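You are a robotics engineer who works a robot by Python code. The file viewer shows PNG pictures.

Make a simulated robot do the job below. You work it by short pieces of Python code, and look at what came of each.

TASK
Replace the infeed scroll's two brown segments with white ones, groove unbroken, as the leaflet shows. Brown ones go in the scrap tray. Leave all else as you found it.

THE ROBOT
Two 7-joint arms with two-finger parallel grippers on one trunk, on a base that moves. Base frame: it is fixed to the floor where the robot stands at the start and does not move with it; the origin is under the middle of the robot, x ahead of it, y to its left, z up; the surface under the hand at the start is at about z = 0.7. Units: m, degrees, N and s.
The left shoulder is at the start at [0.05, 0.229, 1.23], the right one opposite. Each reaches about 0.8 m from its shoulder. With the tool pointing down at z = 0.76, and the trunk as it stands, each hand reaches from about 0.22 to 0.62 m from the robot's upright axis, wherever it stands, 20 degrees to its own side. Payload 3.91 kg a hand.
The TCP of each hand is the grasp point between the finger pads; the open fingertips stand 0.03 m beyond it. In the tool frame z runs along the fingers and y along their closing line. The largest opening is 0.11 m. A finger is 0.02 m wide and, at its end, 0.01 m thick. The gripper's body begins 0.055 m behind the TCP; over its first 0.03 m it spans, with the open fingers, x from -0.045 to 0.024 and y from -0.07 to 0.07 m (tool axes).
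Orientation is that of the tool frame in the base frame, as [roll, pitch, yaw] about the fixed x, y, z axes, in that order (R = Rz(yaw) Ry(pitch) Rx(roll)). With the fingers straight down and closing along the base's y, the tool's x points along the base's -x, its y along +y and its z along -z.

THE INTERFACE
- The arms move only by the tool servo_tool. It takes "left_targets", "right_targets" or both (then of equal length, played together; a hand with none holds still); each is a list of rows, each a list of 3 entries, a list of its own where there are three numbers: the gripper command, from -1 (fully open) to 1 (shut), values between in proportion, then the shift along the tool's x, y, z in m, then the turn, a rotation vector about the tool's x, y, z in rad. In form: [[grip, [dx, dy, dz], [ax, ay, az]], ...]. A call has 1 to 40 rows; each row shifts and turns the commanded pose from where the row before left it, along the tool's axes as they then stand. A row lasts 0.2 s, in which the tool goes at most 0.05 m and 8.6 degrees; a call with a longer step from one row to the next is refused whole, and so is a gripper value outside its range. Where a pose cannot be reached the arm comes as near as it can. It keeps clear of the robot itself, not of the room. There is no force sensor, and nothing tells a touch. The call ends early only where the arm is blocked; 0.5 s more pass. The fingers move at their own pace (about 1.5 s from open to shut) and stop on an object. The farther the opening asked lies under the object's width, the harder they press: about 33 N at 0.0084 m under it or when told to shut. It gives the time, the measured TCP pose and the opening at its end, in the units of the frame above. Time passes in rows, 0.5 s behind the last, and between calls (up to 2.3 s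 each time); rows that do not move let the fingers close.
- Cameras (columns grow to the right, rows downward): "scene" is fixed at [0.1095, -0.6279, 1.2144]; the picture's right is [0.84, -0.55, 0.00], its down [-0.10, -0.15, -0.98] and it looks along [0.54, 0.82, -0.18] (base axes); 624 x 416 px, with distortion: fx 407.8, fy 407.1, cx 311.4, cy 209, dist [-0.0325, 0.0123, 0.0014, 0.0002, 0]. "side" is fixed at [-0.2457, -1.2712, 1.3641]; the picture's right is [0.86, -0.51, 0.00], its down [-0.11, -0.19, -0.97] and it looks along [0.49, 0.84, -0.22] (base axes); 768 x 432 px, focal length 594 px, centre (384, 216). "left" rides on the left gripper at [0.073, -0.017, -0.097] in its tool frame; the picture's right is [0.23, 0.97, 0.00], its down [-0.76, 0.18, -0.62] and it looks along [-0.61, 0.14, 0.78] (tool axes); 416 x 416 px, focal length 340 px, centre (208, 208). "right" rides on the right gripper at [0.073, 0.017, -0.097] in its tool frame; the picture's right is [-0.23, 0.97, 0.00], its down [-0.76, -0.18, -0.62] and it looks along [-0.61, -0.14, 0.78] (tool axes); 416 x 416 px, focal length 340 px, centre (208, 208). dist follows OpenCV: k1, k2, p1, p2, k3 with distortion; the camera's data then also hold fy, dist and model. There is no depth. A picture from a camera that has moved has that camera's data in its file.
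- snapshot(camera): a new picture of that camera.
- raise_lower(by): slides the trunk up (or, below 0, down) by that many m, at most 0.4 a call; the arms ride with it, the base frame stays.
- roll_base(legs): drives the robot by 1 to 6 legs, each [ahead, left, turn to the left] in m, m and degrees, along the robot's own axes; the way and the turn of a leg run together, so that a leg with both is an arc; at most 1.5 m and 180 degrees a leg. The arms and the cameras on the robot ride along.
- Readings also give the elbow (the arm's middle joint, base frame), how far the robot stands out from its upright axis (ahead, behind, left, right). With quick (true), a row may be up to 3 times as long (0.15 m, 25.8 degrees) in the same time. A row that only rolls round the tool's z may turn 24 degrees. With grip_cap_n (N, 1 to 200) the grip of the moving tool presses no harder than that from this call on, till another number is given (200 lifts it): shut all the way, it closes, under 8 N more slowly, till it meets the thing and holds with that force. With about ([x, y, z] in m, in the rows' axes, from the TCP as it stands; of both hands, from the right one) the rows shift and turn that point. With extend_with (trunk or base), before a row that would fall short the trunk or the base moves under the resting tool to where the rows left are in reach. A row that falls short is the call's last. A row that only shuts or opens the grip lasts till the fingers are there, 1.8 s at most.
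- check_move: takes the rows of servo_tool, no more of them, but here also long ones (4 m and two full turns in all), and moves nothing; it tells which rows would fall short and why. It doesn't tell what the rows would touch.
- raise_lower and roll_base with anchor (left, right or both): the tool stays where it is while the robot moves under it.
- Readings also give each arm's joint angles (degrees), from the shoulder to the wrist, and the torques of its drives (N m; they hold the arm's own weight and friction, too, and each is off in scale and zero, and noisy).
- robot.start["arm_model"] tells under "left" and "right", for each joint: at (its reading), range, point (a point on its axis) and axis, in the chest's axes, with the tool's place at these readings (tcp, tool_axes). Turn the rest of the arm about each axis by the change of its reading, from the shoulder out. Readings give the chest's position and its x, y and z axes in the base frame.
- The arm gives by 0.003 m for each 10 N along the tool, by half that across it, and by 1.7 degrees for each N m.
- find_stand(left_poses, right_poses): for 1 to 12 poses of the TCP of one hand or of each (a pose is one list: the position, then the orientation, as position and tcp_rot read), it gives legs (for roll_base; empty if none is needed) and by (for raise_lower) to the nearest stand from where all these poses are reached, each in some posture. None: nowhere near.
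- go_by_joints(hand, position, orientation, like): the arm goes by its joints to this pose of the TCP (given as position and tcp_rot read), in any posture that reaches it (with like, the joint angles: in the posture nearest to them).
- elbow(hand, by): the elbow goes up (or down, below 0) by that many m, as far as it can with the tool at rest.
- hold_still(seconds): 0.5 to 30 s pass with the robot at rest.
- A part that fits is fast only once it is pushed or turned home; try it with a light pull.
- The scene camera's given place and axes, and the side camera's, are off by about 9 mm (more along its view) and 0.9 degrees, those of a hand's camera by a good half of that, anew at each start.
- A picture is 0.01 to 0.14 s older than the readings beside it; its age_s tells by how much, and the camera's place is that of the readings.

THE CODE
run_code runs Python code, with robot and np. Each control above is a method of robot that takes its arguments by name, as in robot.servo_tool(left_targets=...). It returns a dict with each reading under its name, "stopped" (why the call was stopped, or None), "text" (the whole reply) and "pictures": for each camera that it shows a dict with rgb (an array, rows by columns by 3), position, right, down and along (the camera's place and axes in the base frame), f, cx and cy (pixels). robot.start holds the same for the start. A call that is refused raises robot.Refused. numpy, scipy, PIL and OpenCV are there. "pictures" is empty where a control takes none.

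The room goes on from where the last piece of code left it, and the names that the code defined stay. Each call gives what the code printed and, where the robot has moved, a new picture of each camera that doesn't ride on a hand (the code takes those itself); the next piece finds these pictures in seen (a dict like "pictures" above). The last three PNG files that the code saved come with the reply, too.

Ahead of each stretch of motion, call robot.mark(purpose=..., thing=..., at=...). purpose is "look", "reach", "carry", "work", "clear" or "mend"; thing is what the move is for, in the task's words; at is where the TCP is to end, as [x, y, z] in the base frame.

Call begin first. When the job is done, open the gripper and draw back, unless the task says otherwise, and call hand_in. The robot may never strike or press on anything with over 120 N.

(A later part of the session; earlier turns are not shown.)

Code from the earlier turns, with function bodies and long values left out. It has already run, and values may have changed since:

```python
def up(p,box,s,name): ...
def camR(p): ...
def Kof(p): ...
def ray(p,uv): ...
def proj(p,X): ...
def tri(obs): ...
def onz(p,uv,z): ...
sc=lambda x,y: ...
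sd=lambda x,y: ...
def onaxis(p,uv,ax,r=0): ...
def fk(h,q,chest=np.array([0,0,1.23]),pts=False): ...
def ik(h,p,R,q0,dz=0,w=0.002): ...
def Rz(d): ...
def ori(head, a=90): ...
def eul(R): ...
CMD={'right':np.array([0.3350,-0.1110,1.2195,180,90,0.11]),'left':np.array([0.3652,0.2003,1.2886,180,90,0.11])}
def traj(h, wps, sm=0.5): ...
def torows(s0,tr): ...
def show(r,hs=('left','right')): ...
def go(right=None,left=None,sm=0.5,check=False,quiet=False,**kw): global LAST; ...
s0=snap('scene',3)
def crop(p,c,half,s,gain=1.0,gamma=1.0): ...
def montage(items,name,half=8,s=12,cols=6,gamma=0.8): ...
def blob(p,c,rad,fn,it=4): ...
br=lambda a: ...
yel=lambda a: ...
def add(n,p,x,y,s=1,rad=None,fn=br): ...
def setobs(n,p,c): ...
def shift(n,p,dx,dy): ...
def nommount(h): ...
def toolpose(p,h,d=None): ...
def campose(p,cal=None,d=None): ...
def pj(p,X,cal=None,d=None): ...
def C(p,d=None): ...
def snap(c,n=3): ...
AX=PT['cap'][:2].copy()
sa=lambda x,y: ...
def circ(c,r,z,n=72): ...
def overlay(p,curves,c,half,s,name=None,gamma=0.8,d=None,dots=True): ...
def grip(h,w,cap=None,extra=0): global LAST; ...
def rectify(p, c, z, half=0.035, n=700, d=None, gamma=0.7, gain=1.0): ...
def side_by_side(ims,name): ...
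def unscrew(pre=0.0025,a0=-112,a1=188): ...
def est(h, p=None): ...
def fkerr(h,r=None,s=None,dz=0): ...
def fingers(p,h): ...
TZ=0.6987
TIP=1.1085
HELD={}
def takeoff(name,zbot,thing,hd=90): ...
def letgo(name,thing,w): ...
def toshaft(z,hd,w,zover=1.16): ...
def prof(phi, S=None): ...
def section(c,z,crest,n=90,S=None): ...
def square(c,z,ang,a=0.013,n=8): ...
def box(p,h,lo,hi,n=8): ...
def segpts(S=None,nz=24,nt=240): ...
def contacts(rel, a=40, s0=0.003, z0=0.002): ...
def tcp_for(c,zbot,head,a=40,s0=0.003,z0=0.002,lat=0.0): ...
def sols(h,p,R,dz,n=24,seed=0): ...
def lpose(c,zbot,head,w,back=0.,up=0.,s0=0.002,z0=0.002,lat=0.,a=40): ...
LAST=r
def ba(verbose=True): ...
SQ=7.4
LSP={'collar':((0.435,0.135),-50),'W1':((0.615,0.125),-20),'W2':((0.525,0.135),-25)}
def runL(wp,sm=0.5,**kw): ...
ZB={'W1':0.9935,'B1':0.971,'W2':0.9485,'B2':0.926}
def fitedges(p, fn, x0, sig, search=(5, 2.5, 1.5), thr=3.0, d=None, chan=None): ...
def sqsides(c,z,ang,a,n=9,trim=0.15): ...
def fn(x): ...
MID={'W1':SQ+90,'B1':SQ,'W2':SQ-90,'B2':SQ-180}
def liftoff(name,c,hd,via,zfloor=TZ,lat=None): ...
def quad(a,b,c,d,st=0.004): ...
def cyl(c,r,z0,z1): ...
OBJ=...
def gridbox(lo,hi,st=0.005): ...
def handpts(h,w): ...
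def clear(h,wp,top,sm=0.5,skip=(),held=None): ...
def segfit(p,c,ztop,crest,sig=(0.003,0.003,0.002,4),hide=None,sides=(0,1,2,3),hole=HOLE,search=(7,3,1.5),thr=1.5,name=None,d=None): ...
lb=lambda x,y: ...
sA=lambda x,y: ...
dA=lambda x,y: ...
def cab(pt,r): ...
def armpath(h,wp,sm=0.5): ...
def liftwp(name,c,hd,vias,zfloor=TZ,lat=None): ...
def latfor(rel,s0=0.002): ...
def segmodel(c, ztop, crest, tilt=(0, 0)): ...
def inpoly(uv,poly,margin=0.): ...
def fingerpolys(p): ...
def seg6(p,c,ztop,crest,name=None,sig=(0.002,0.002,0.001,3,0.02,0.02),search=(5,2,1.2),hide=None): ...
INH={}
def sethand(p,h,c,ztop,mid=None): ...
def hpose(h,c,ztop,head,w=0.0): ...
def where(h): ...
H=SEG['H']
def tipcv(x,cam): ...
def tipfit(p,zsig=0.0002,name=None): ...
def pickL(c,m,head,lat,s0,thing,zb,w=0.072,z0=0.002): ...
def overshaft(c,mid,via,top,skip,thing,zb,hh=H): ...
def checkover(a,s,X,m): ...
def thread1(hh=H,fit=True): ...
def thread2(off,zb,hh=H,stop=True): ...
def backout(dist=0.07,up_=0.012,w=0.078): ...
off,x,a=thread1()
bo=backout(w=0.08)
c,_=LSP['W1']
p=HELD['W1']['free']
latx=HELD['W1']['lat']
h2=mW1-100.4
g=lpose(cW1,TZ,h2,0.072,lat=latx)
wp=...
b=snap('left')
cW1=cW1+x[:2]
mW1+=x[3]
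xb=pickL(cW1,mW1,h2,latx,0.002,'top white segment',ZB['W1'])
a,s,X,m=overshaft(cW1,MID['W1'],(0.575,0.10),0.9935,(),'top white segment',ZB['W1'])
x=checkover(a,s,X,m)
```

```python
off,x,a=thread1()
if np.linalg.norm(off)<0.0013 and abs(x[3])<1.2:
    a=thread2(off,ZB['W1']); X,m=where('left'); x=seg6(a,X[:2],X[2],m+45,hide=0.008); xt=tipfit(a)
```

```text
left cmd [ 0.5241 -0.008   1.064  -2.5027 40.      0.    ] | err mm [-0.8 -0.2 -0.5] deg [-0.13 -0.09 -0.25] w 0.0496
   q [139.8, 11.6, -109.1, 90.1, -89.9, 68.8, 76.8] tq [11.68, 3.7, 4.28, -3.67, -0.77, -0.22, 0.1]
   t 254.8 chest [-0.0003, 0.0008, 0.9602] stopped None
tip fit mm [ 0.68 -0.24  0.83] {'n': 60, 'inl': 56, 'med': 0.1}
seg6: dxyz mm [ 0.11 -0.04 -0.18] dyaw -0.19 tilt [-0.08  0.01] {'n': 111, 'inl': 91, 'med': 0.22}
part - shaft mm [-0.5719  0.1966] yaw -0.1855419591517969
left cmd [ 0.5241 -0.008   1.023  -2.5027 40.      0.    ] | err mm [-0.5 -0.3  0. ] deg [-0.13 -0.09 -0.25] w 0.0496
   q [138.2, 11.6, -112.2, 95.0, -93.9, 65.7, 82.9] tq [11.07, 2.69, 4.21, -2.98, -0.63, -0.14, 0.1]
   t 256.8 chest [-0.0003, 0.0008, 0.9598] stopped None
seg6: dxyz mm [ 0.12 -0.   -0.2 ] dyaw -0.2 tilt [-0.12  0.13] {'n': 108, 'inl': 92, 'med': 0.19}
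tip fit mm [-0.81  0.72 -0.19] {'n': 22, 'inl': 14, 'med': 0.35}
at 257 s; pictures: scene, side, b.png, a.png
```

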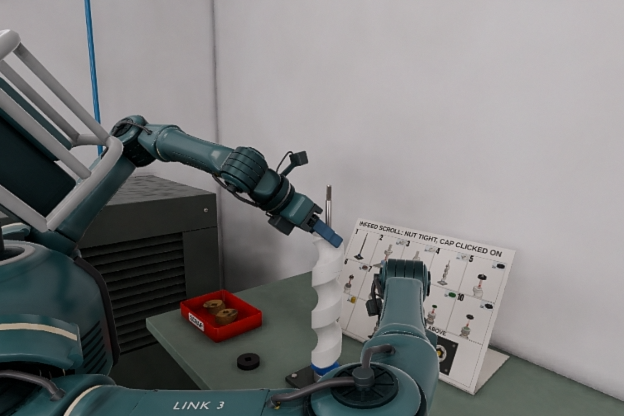

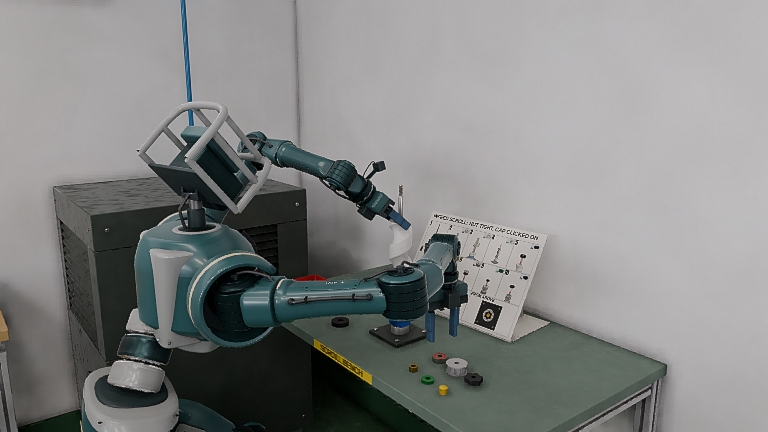

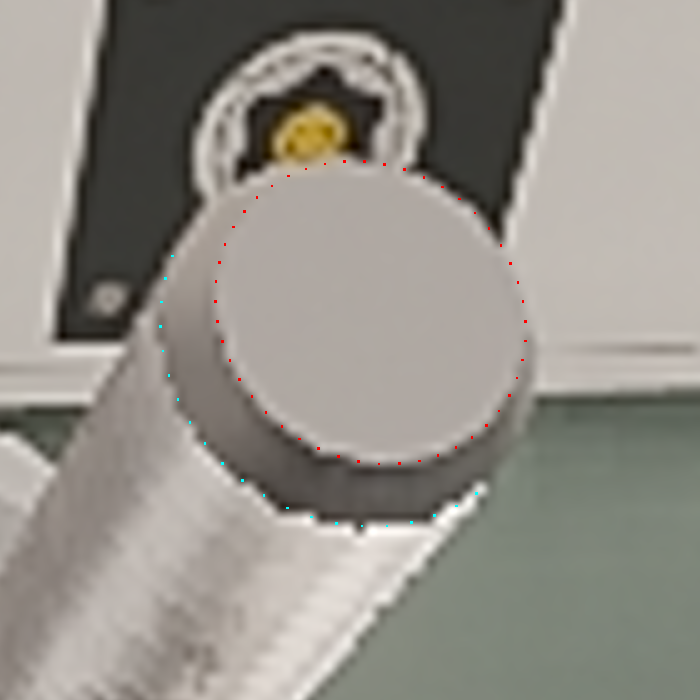

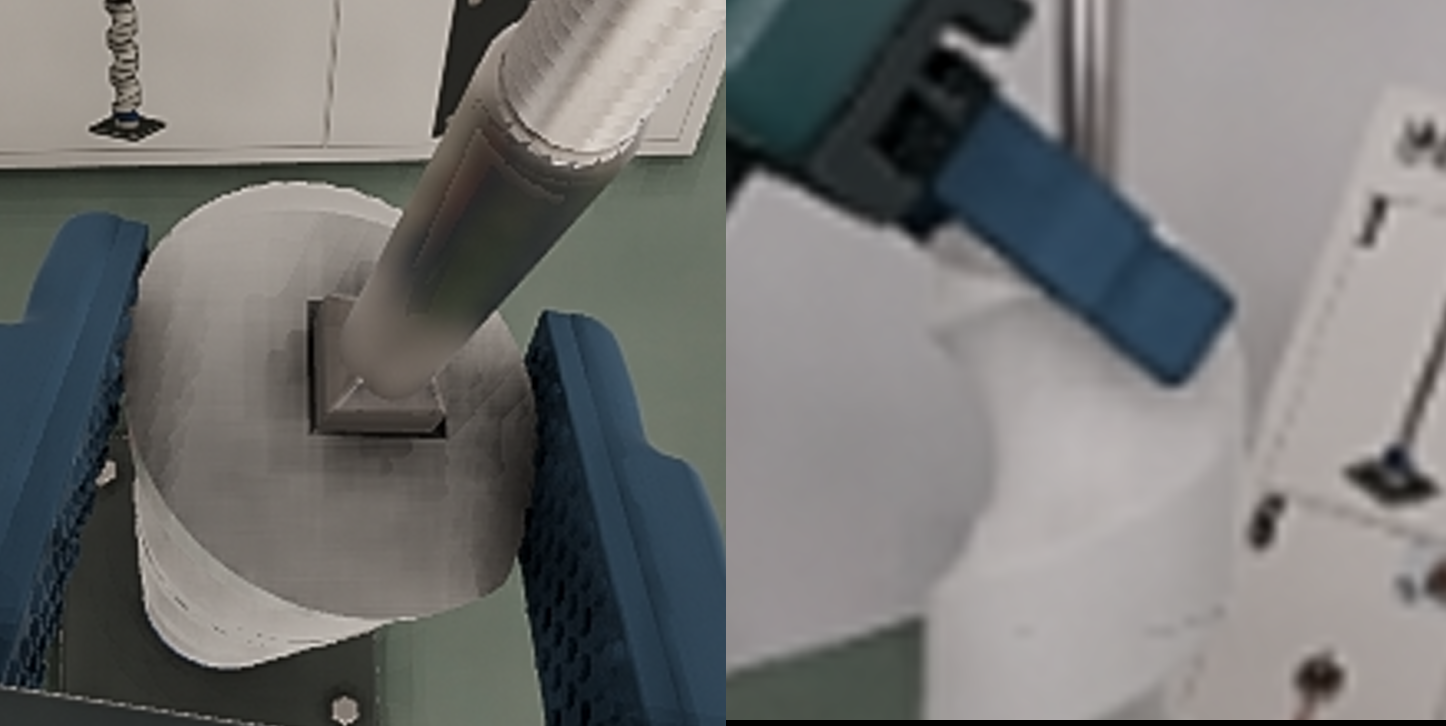

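```python
def colfit(p,c,ztop,ang,name=None,search=(8,3,1.5),hide=None,zsig=0.0005):
    cam=campose(p)[0]
    def fn(x):
        cc=np.array(c)+x[:2]; out=[(circ(cc,0.025,ztop+x[2],73)[:-1],True,None)]+[(q,False,None) for q in sqsides(cc,ztop+x[2],ang+x[3],0.0146)]
        res=[]
        for i,(X,cl,_) in enumerate(out):
            m=np.ones(len(X),bool)
            if i==0:
                v=(cam[:2]-np.array(c))/np.linalg.norm(cam[:2]-np.array(c)); m&=((X[:,:2]-cc)@v)<0.004
            if hide:
                v=X[:,:2]-cam[:2]; t=np.clip(((AX-cam[:2])@v.T)/(v*v).sum(1),0,1); dd=np.linalg.norm(cam[:2]+v*t[:,None]-AX,axis=1); m&=(dd>hide)|(t>=1)
            res.append((X,cl,m))
        return res
    M=[q[2] for q in fn(np.zeros(4))]
    x,info=fitedges(p,lambda x:[(q[0],q[1],m) for q,m in zip(fn(x),M)],[0,0,0,0],[0.003,0.003,zsig,3],search=search,thr=1.5)
    print('collar fit mm',np.round(x[:3]*1e3,2),'yaw',round(x[3],2),info)
    if name: overlay(p,[q[0][m] for q,m in zip(fn(x),M) if m.any()],pj(p,[*c,ztop])[0],70,6,name,gamma=0.55)
    return x
bo=backout(w=0.076)
robot.mark(purpose='clear',thing='top white segment',at=[float(v) for v in bo[:3]])
grip('left',0.072); w1after=snap('left')
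cC,_=LSP['collar']; x=colfit(HELD['collar']['free'],cC,TZ+0.012,SQ-20); cC=np.array(cC)+x[:2]; aC=SQ-20+x[3]
for h2 in(-50,-40):
    g=lpose(cC,TZ,h2,0.066)
    wp=[(bo,0.1),(lpose(cC+[0.01,-0.03],0.90,-22,0.07),0.2),(lpose(cC,TZ+0.07,h2,0.07,back=0.005),0.24),(lpose(cC,TZ+0.03,h2,0.07,back=0.002),0.1)]
    o=armpath('left',wp+[(g,0.05)]); clear('left',wp+[(g,0.05)],1.016)
go(left=wp+[(g,0.05)],check=True);
side_by_side([crop(HELD['W1']['on'],(210,170),60,6),crop(w1after,(210,170),60,6)],'a.png')
```

```text
left cmd [ 0.5241 -0.008   1.023  -2.5027 40.      0.072 ] | err mm [-1.1 -0.1 -0.9] deg [-0.13 -0.09 -0.25] w 0.0719
   q [138.2, 11.6, -112.2, 95.2, -94.0, 65.6, 83.1] tq [11.54, 2.82, 4.34, -3.52, -0.7, -0.14, 0.05]
   t 257.3 chest [-0.0003, 0.0008, 0.9598] stopped None
collar fit mm [-0.41  0.34  0.62] yaw -0.25 {'n': 75, 'inl': 75, 'med': 0.1}
q min [ 105.   12. -141.   96. -145.   19.   45.] max [ 144.   62. -109.  137.  -92.   69.   89.] cab gap 0.024 err 0.001 end [ 104.91   61.63 -131.71  127.91 -144.5    19.21   51.18    0.02    0.      0.21    0.49    0.99]
{('finger', 'scroll'): (np.float64(1.5), 0.0), ('finger', 'shaft'): (np.float64(21.6), 0.0), ('finger', 'collar'): (np.float64(8.0), 1.0), ('body', 'tray'): (np.float64(22.5), 1.0)}
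q min [ 103.   12. -134.   96. -160.   31.   66.] max [ 144.   61. -110.  138.  -92.   69.   89.] cab gap 0.025 err 0.0 end [ 102.51   60.08 -129.92  132.09 -159.75   31.33   72.68    0.03    0.      0.22    0.49    0.98]
{('finger', 'scroll'): (np.float64(1.5), 0.0), ('finger', 'shaft'): (np.float64(21.6), 0.0), ('finger', 'collar'): (np.float64(8.0), 1.0), ('body', 'tray'): (np.float64(24.1), 1.0)}
18 rows; every row is in reach
at 257 s; pictures: scene, side, a.png
```

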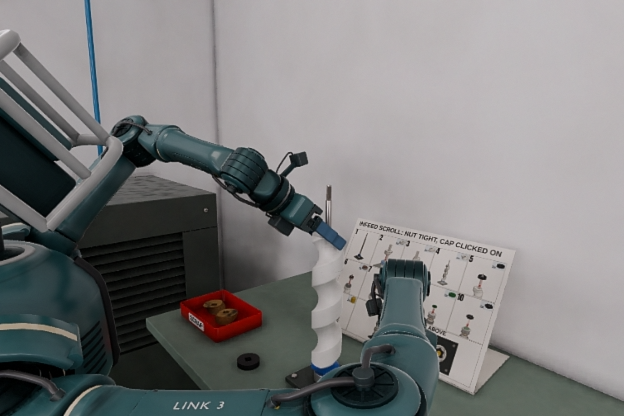

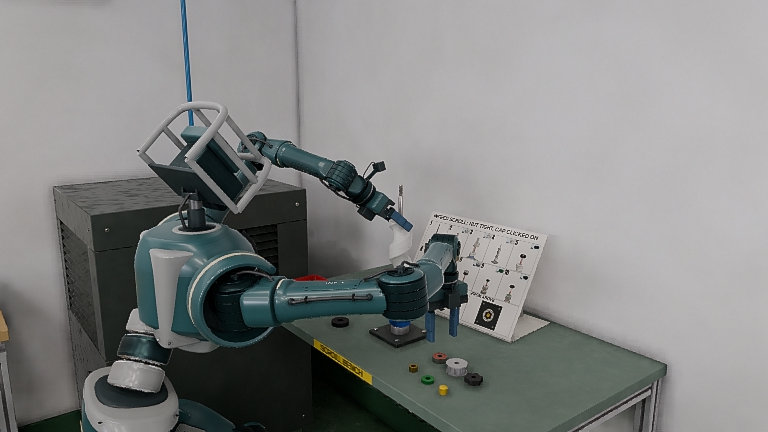

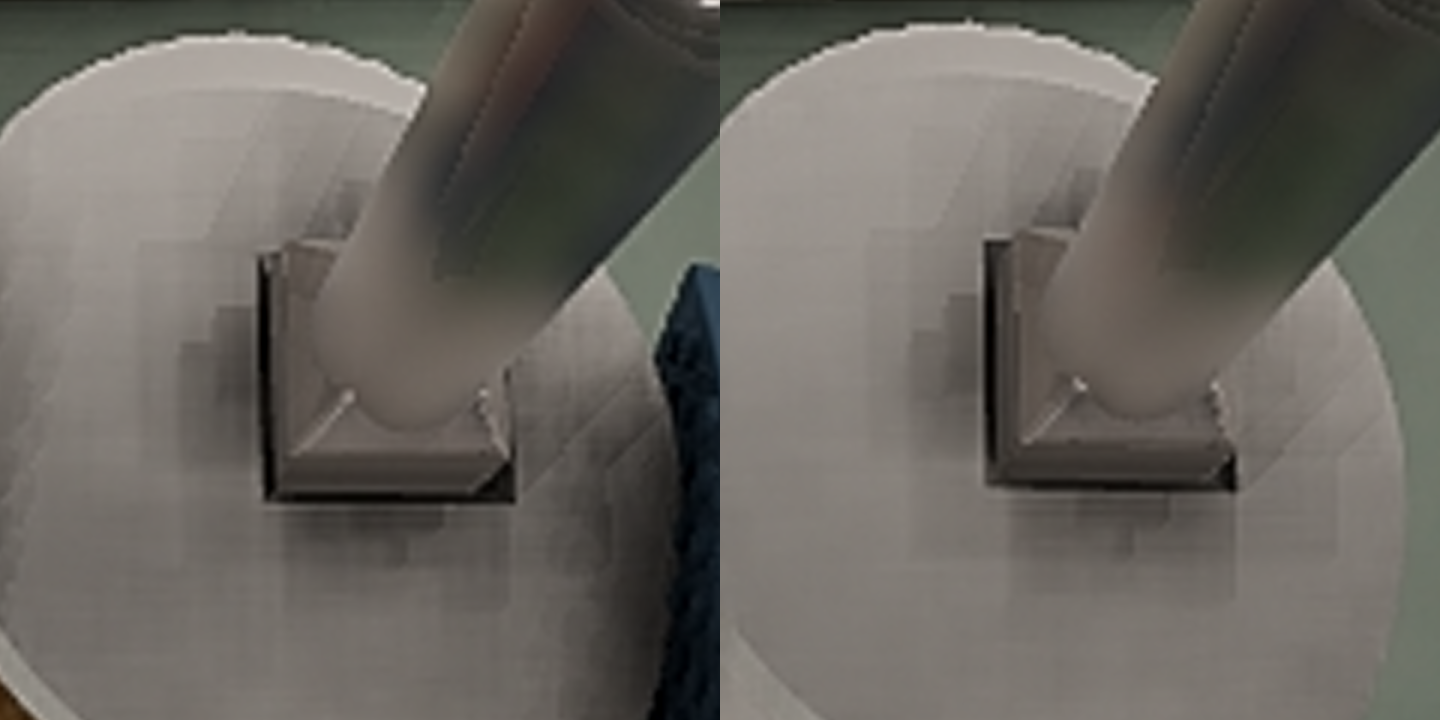

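```python
h2=-46; g=lpose(cC,TZ,h2,0.066)
wp=[(bo,0.1),(lpose(cC+[0.015,-0.03],0.90,-25,0.07),0.2),(lpose(cC,TZ+0.07,h2,0.07,back=0.005),0.24),(lpose(cC,TZ+0.03,h2,0.07,back=0.002),0.1)]
o=armpath('left',wp+[(g,0.05)])
robot.mark(purpose='reach',thing='black collar',at=[float(v) for v in g[:3]])
runL(wp); print(LAST['left_elbow'],LAST['stands out'],cab(LAST['left_elbow'],0.064))
b=snap('left'); x=colfit(b,cC,TZ+0.012,aC,name='c.png')
s=snap('scene'); side_by_side([crop(s0,(327,265),45,8),crop(s,(327,265),45,8)],'a.png')
```

```text
q min [ 103.   12. -136.   96. -151.   24.   53.] max [ 144.   62. -110.  137.  -92.   69.   89.] cab gap 0.021 err 0.0 end [ 102.69   61.76 -129.47  129.7  -151.24   24.16   59.76    0.02    0.      0.21    0.49    0.98]
15 rows; every row is in reach
left cmd [  0.4231   0.1472   0.7576 -46.      40.       0.07  ] | err mm [-0.9 -0.3 -0. ] deg [-0.23 -0.05 -0.15] w 0.0706
   q [103.4, 65.4, -123.3, 132.2, -136.6, 27.2, 46.9] tq [9.19, -1.46, 5.4, 1.68, -0.23, -0.45, 0.14]
   t 260.6 chest [-0.0002, 0.0, 0.9582] stopped None
[0.1925, 0.5055, 0.9809] [0.576, 0.295, 0.571, 0.488] 0.01389680000000007
collar fit mm [-0.87  0.24 -0.06] yaw 0.29 {'n': 75, 'inl': 75, 'med': 0.1}
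at 261 s; pictures: scene, side, c.png, a.png
```

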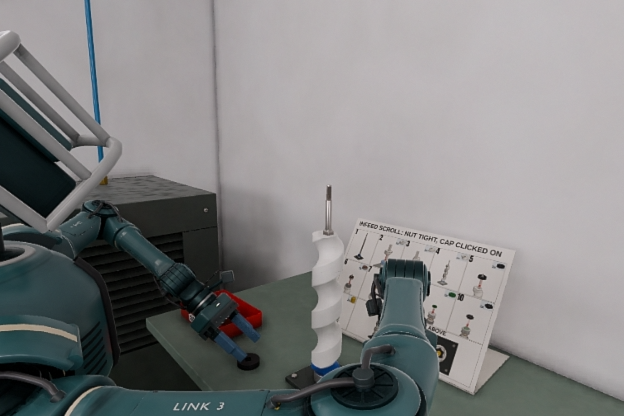

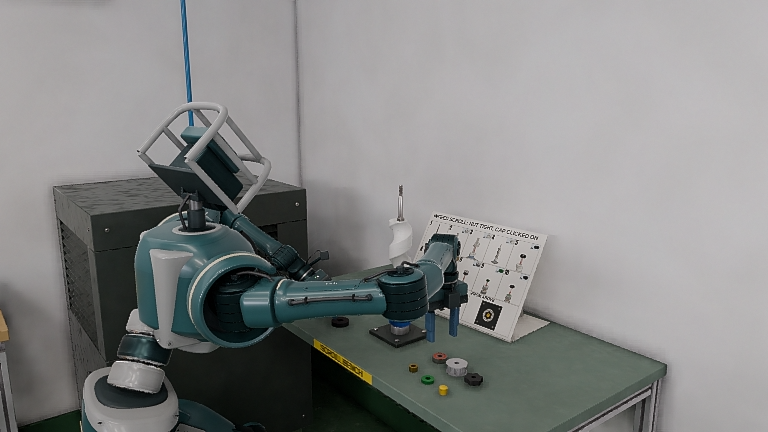

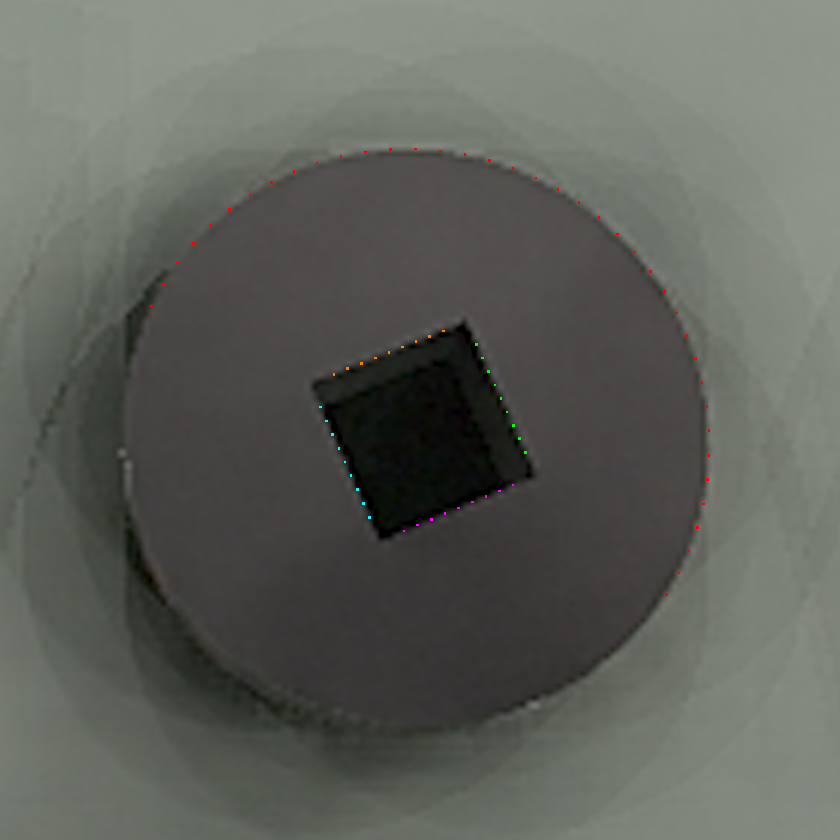

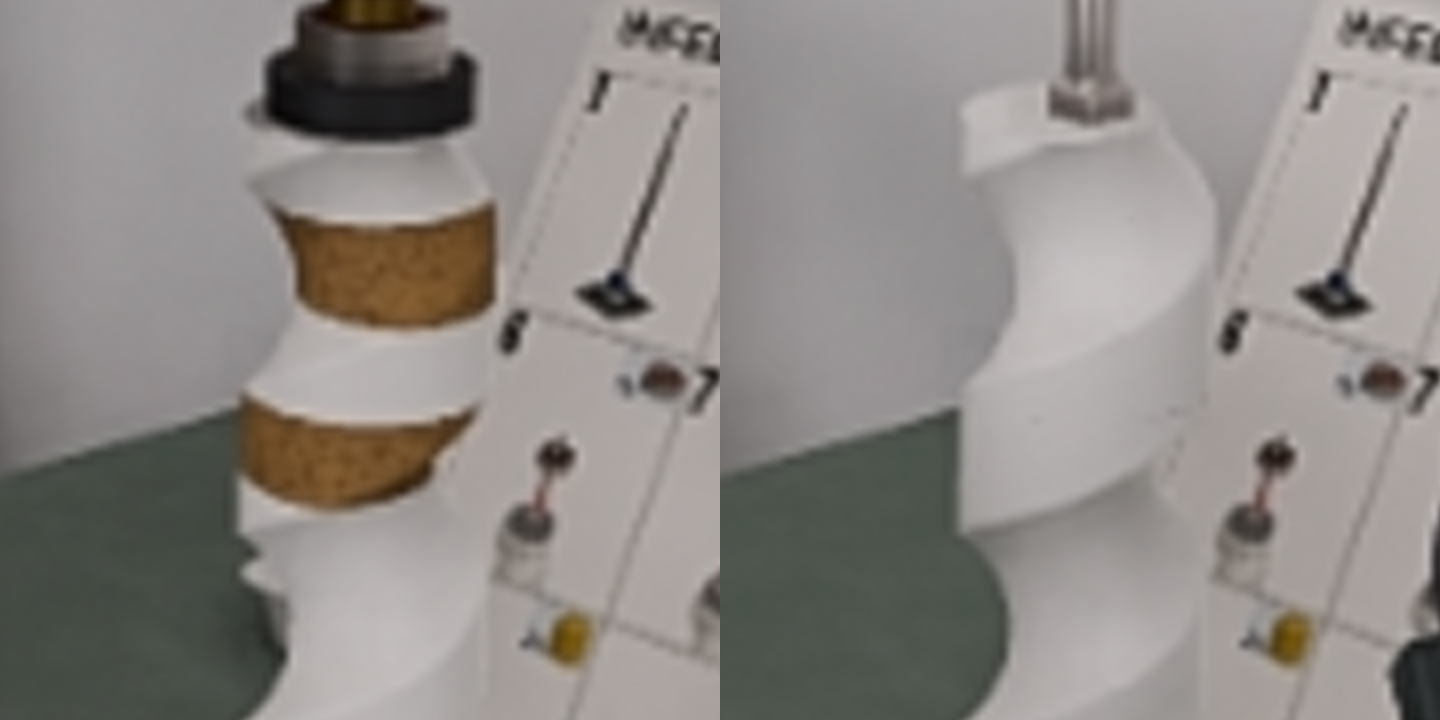

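```python
b=snap('left')
x=colfit(b,cC,TZ+0.012,aC,name='b.png')
from PIL import Image
Image.fromarray(b['rgb']).resize((832,832),Image.LANCZOS).save('a.png')
print(LAST['text'])
print(lpose(cC,TZ,h2,0.066))
```

```text
collar fit mm [-0.87  0.24 -0.06] yaw 0.37 {'n': 75, 'inl': 75, 'med': 0.09}
Traceback (most recent call last):
  File "code90", line 4, in <module>
    Image.fromarray(b['rgb']).resize((832,832),Image.LANCZOS).save('a.png')
    ~~~~~~~~~~~~~~~^^^^^^^^^^
TypeError: Cannot handle this data type: (1, 1, 3), <f8
at 261 s; pictures: b.png
```

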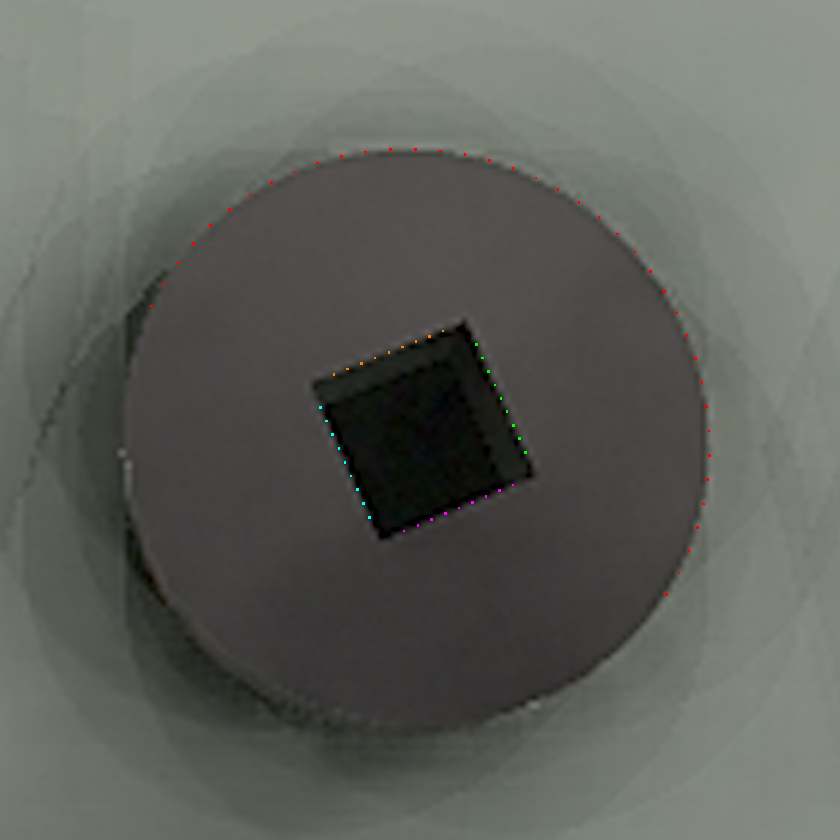

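```python
cC=np.array(cC)+x[:2]; aC+=x[3]
tgt=lpose(cC,TZ,h2,0.066); print(tgt, CMD['left'])
wp=[(tgt,0.05)]
o=armpath('left',wp)
robot.mark(purpose='reach',thing='collar',at=[float(v) for v in tgt[:3]])
runL(wp,sm=0.4)
grip('left',0.0)
b=snap('left')
x=colfit(b,cC,TZ+0.012,aC,name='b.png')
crop(b,(208,208),208,2,gamma=0.7).save('a.png')
```

```text
[np.float64(0.4236105081391678), np.float64(0.14604690595525036), np.float64(0.727644072721786), -46, 40, 0.066] [  0.4231   0.1472   0.7576 -46.      40.       0.07  ]
q min [  96.   64. -123.  130. -146.   26.   47.] max [ 103.   65. -121.  132. -137.   27.   52.] cab gap 0.014 err 0.0 end [  95.57   64.2  -121.16  129.87 -145.73   26.35   51.63    0.02    0.      0.2     0.5     0.96]
6 rows; every row is in reach
left cmd [  0.4236   0.146    0.7276 -46.      40.       0.066 ] | err mm [-0.7 -0.2 -1. ] deg [-0.12 -0.02 -0.08] w 0.0659
   q [95.2, 64.5, -120.5, 129.9, -145.0, 26.3, 50.7] tq [9.39, 0.14, 5.42, 2.49, -0.19, -0.5, 0.07]
   t 262.3 chest [-0.0002, 0.0, 0.9582] stopped None
left cmd [  0.4236   0.146    0.7276 -46.      40.       0.    ] | err mm [-0.7 -0.2 -0.8] deg [-0.12 -0.02 -0.08] w 0.0481
   q [95.2, 64.5, -120.5, 129.9, -144.9, 26.2, 50.6] tq [9.04, -0.17, 5.55, 2.18, -0.25, -0.49, 0.06]
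   t 263.4 chest [-0.0002, 0.0, 0.9582] stopped None
collar fit mm [ 0.02 -0.15 -0.19] yaw 0.45 {'n': 75, 'inl': 69, 'med': 0.13}
at 263 s; pictures: scene, side, b.png, a.png
```

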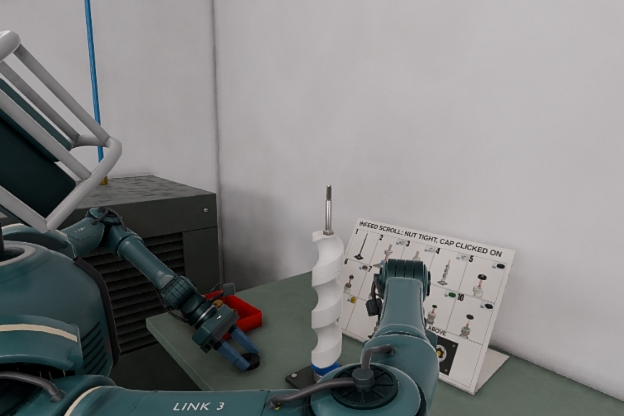

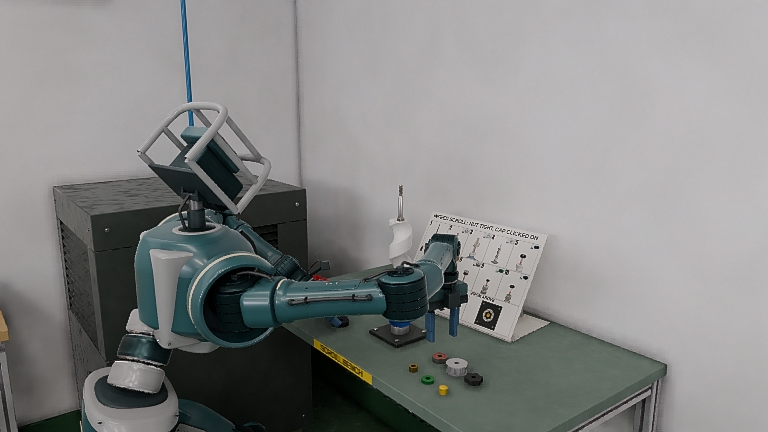

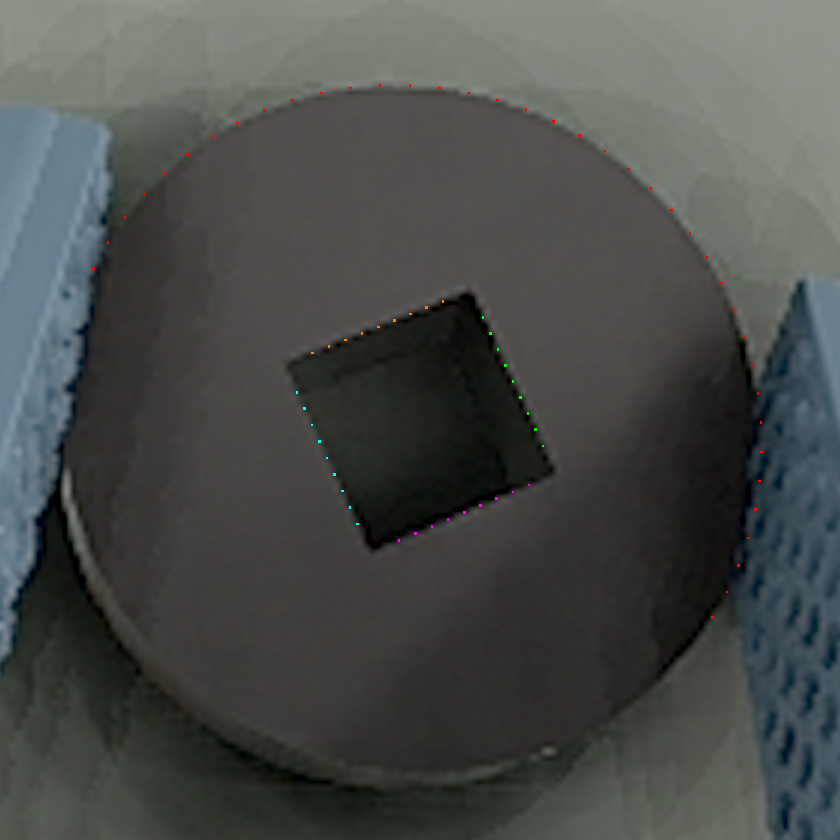

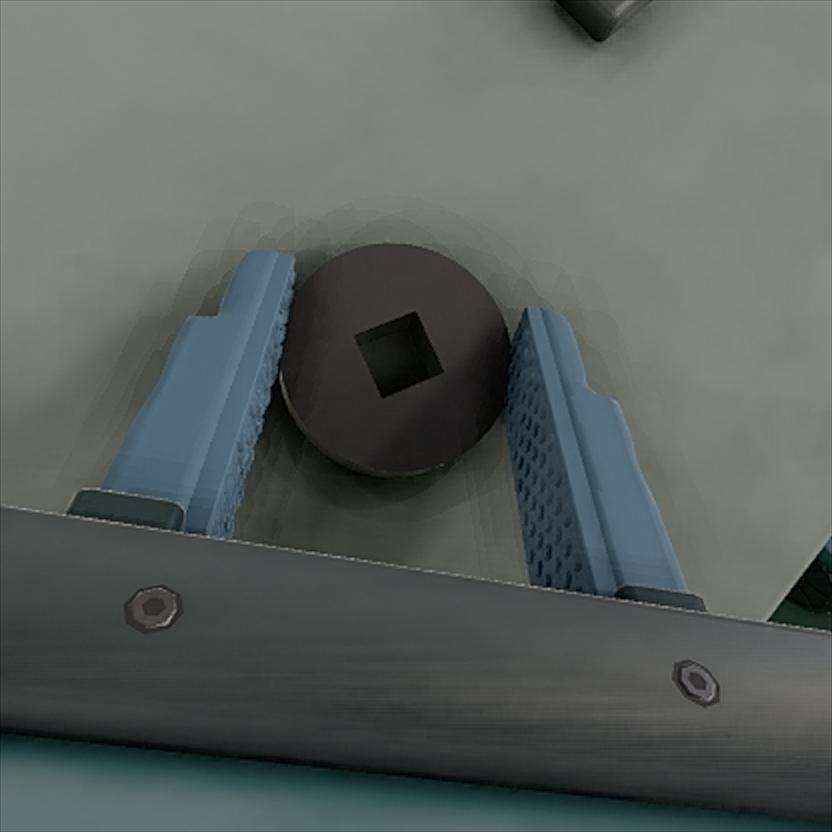

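```python
cC=cC+x[:2]; aC+=x[3]
sethand(b,'left',cC,TZ+0.012,aC)
print(SQ+INH['left']['rel'])
OBJ.pop('collar')
a,s,X,m=overshaft(cC,SQ,(0.50,0.10),1.016,(),'collar',1.016,hh=0.012)
xc=colfit(a,X[:2],X[2],m,name='b.png')
side_by_side([crop(a,(208,180),100,4,gamma=0.6),crop(s,(329,198),40,10)],'a.png')
print(X,m)
```

```text
in hand {'p': array([-0.0035,  0.0001,  0.0221]), 'rel': np.float64(-33.97446626792523)}
-26.57446626792523
q min [  96.   18. -122.   80. -144.   27.   32.] max [ 141.   66. -100.  134.  -73.   65.   50.] cab gap 0.013 err 0.0 end [ 139.07   18.36 -101.     80.    -75.34   62.94   39.83    0.27    0.      0.25    0.31    1.18]
{('body', 'tray'): (np.float64(22.4), 0.0), ('finger', 'shaft'): (np.float64(21.8), 0.93)}
19 rows; every row is in reach
left cmd [  0.5257  -0.0066   1.1454 -26.5745  40.       0.    ] | err mm [-0.   0.3 -0.2] deg [-0.03  0.24 -0.18] w 0.0481
   q [138.8, 18.2, -100.8, 79.6, -75.1, 63.0, 39.4] tq [11.63, 1.23, 4.89, -3.2, -0.5, -0.59, 0.04]
   t 267.6 chest [0.0009, 0.0005, 0.9612] stopped None
collar fit mm [ 0.11 -0.08 -0.48] yaw -0.35 {'n': 76, 'inl': 72, 'med': 0.19}
[ 0.5388 -0.0132  1.1285] 7.399999999999999
at 268 s; pictures: scene, side, b.png, a.png
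```

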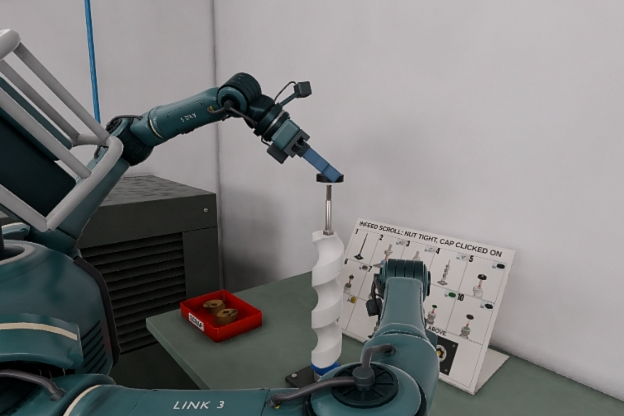

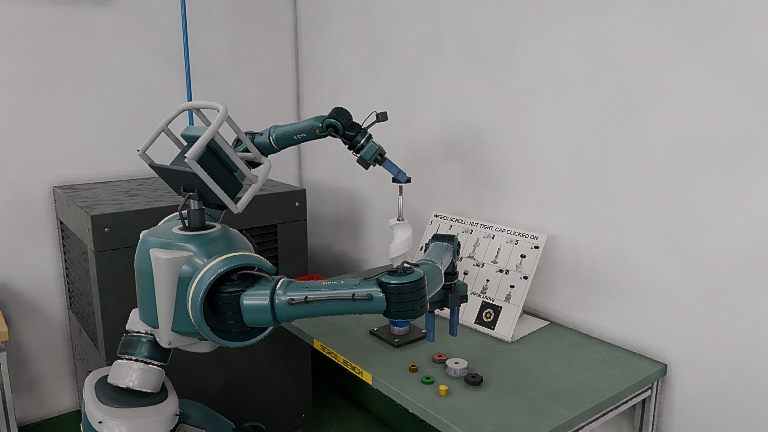

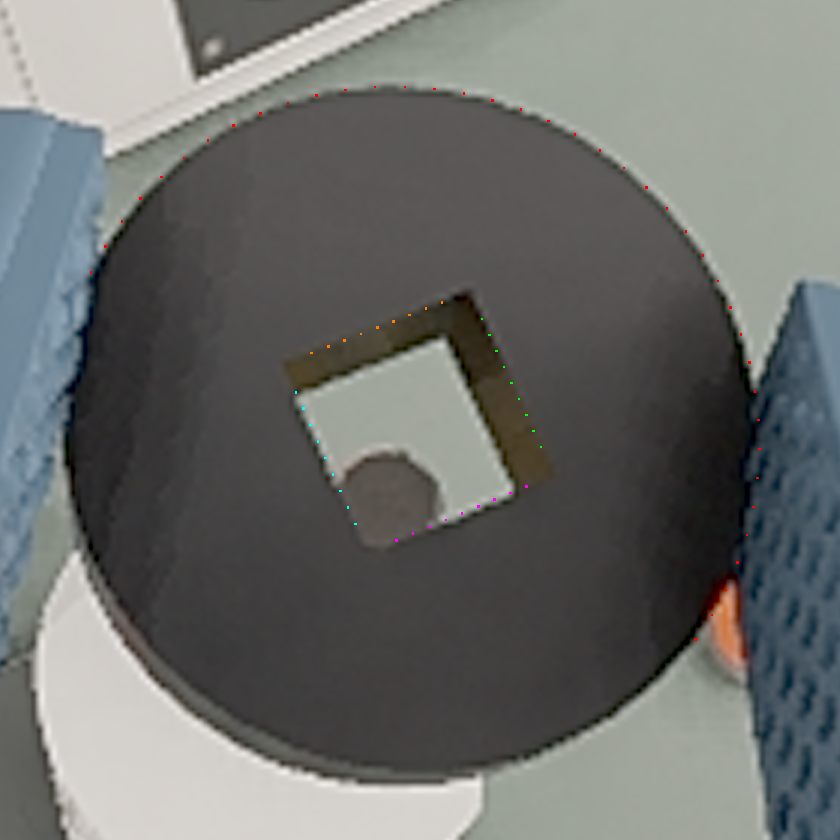

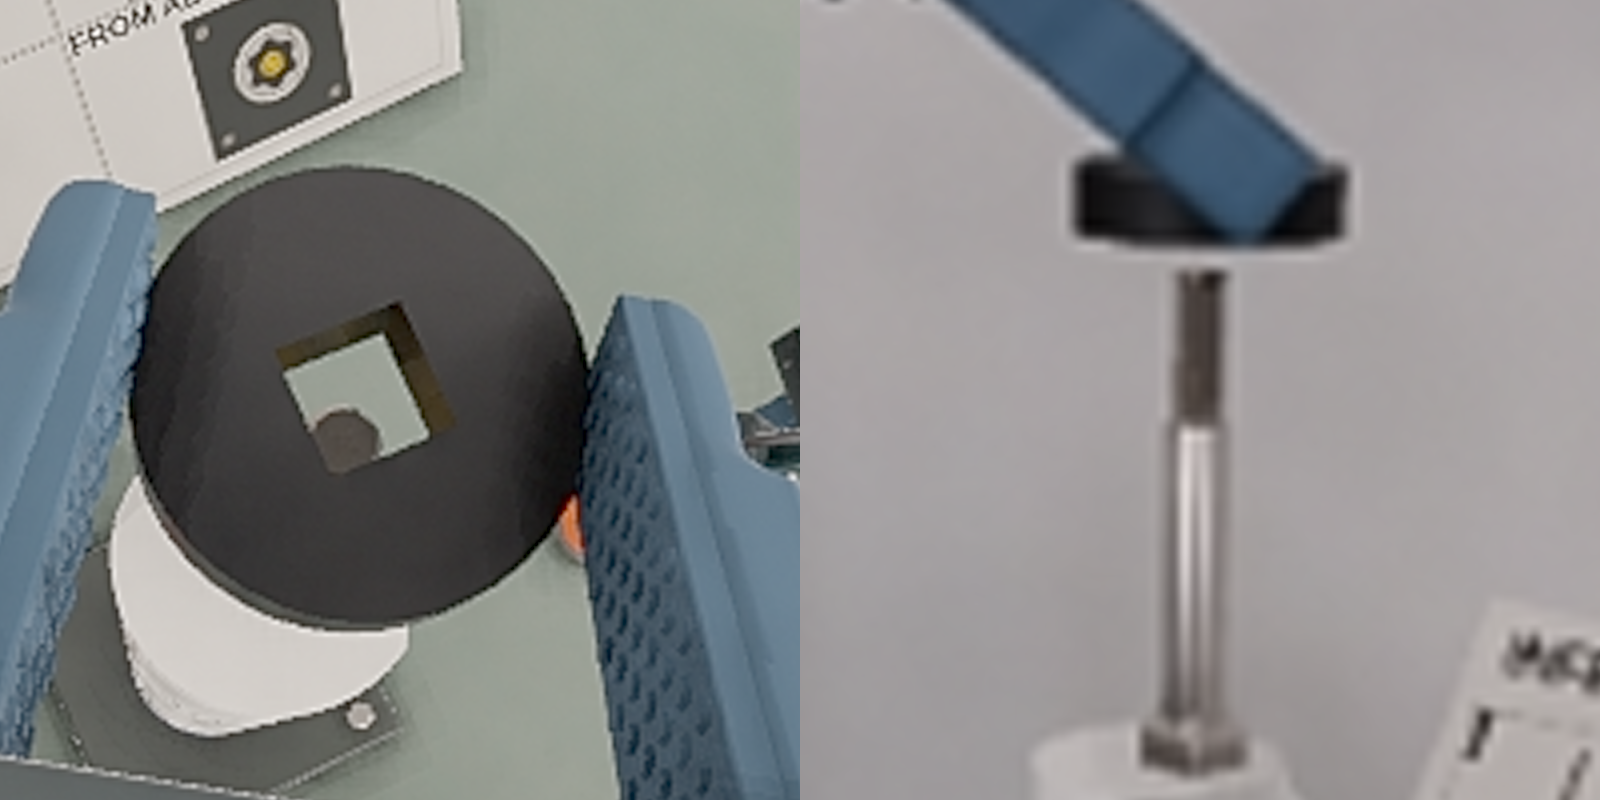

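```python
cam=campose(a)[0]
def fn(x):
    q=circ(AX+x[:2],0.004,TIP+x[2],49)[:-1]
    v=(cam[:2]-AX)/np.linalg.norm(cam[:2]-AX)
    return [(q,True,((circ(AX,0.004,TIP,49)[:-1][:,:2]-AX)@v)<0.001)]
xt,info=fitedges(a,fn,[0,0,0],[0.003,0.003,0.0002],search=(4,2,1.5),thr=1.5); print(xt*1e3,info)
overlay(a,[fn(np.zeros(3))[0][0],fn(xt)[0][0]],pj(a,[*AX,TIP])[0],30,12,'a.png')
```

```text
[-1.301  -0.2277  0.0455] {'n': 28, 'inl': 25, 'med': 0.17}
at 268 s; pictures: a.png
```

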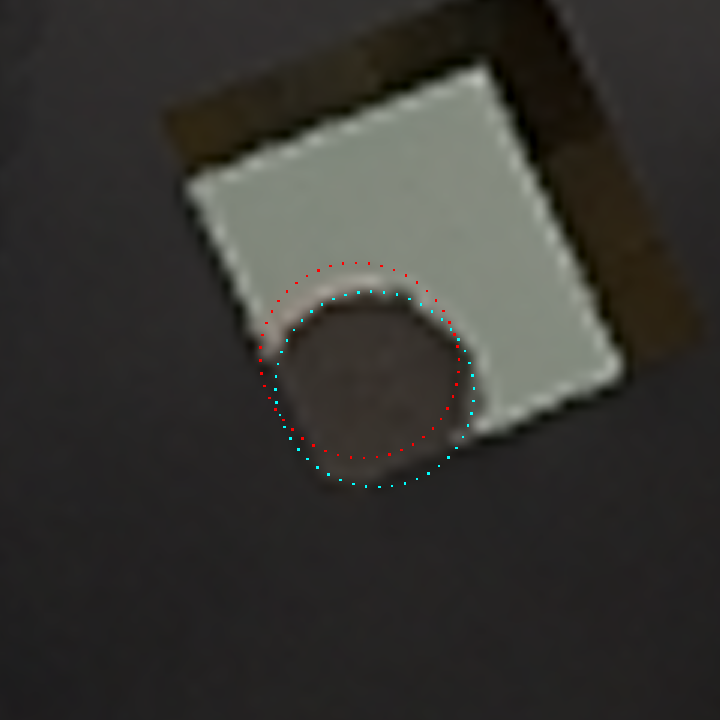

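```python
off=X[:2]+xc[:2]-AX-xt[:2]; print(off*1e3)
CMD['left'][:2]+=off
off,x,a=thread1(hh=0.012,fit=False)
X,m=where('left')
xc=colfit(a,X[:2],X[2],m,name='a.png',hide=0.007)
print((off+xc[:2])*1e3)
```

```text
[1.4156 0.1465]
left cmd [  0.5257  -0.0066   1.0629 -26.5745  40.       0.    ] | err mm [-0.2 -0.7  0.5] deg [-0.03  0.24 -0.18] w 0.0481
   q [135.2, 21.9, -105.7, 93.7, -84.9, 54.9, 51.1] tq [11.67, 1.74, 5.25, -2.86, -0.54, -0.57, 0.05]
   t 270.1 chest [0.0008, 0.0005, 0.9612] stopped None
tip fit mm [0.16 0.28 0.4 ] {'n': 62, 'inl': 59, 'med': 0.12}
part - shaft mm [-0.1631 -0.2836] yaw 0.0
collar fit mm [ 0.03 -0.02 -0.44] yaw -0.04 {'n': 51, 'inl': 45, 'med': 0.17}
[-0.1344 -0.3067]
at 270 s; pictures: scene, side, b.png, a.png
```

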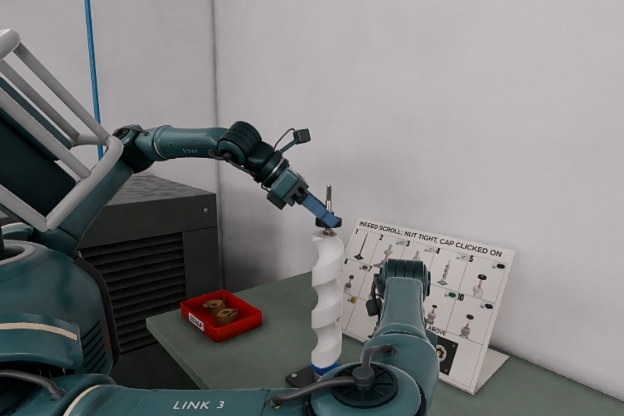

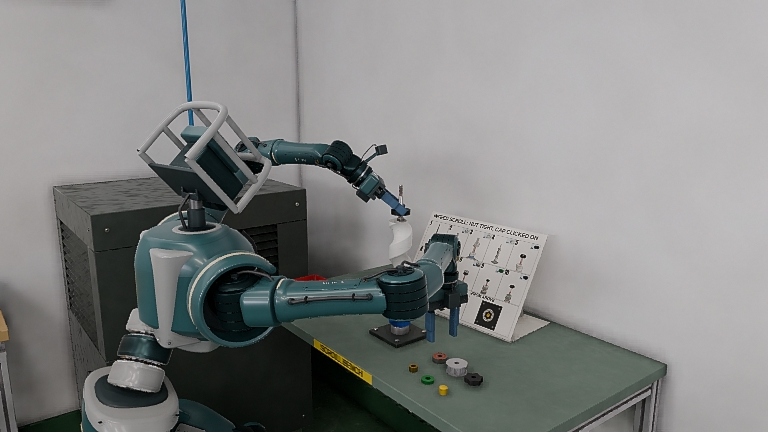

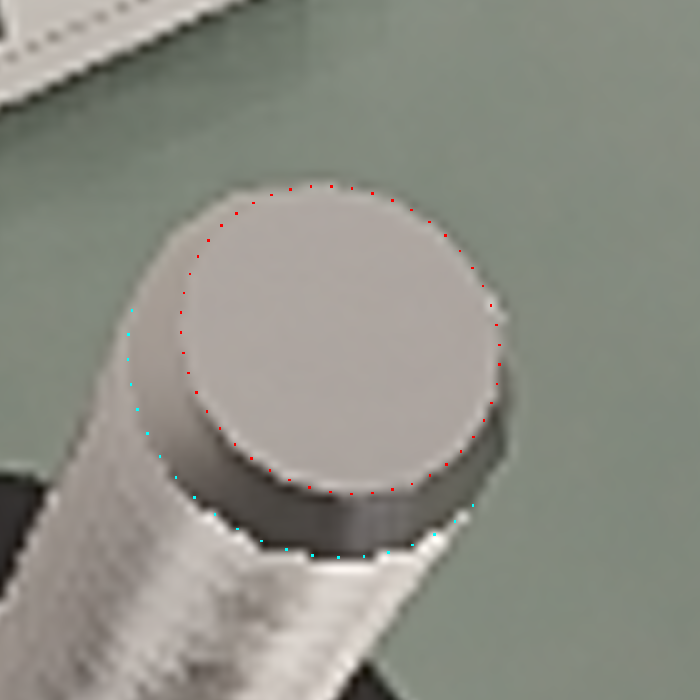

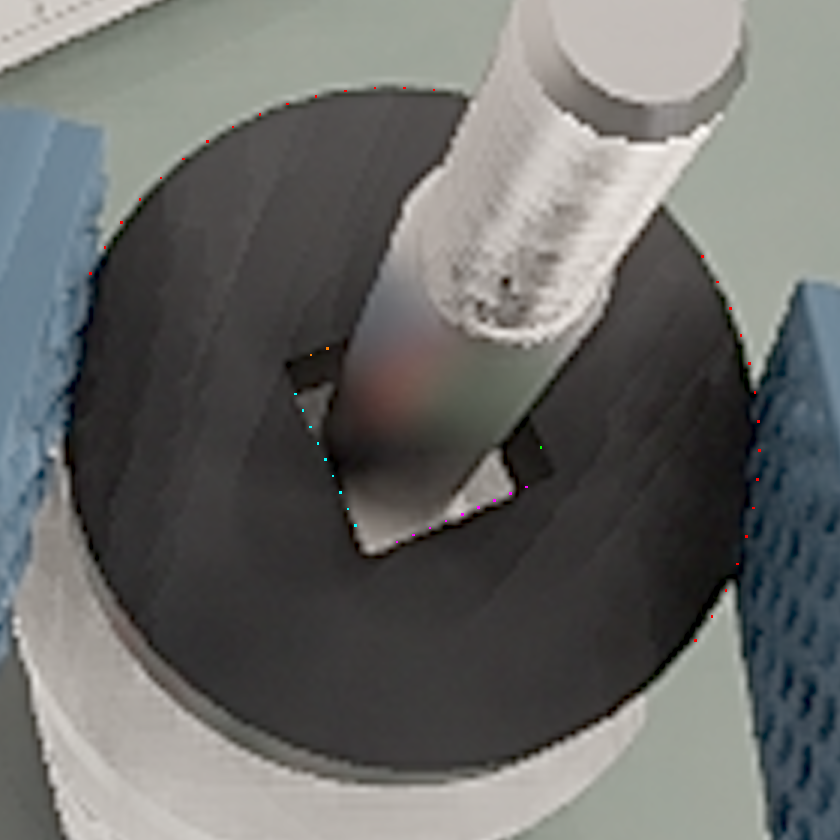

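```python
a=thread2(off+xc[:2],1.0167,hh=0.012)
X,m=where('left')
xc=colfit(a,X[:2],X[2],m,name='b.png',hide=0.007)
xt=tipfit(a)
print(X)
```

```text
left cmd [  0.5257  -0.0066   1.0451 -26.5745  40.       0.    ] | err mm [-0.8  0.9 -0.8] deg [-0.06  0.03 -0.2 ] w 0.0481
   q [134.4, 22.5, -106.9, 96.3, -87.8, 53.2, 53.9] tq [12.3, 1.4, 5.15, -2.43, -0.28, -0.26, 0.09]
   t 271.6 chest [0.0009, 0.0004, 0.9612] stopped None
collar fit mm [ 0.12 -0.07 -0.61] yaw -0.29 {'n': 51, 'inl': 46, 'med': 0.14}
tip fit mm [ 0.36 -0.46  0.41] {'n': 66, 'inl': 61, 'med': 0.17}
[ 0.5388 -0.0132  1.0282]
at 272 s; pictures: scene, side, a.png, b.png
```

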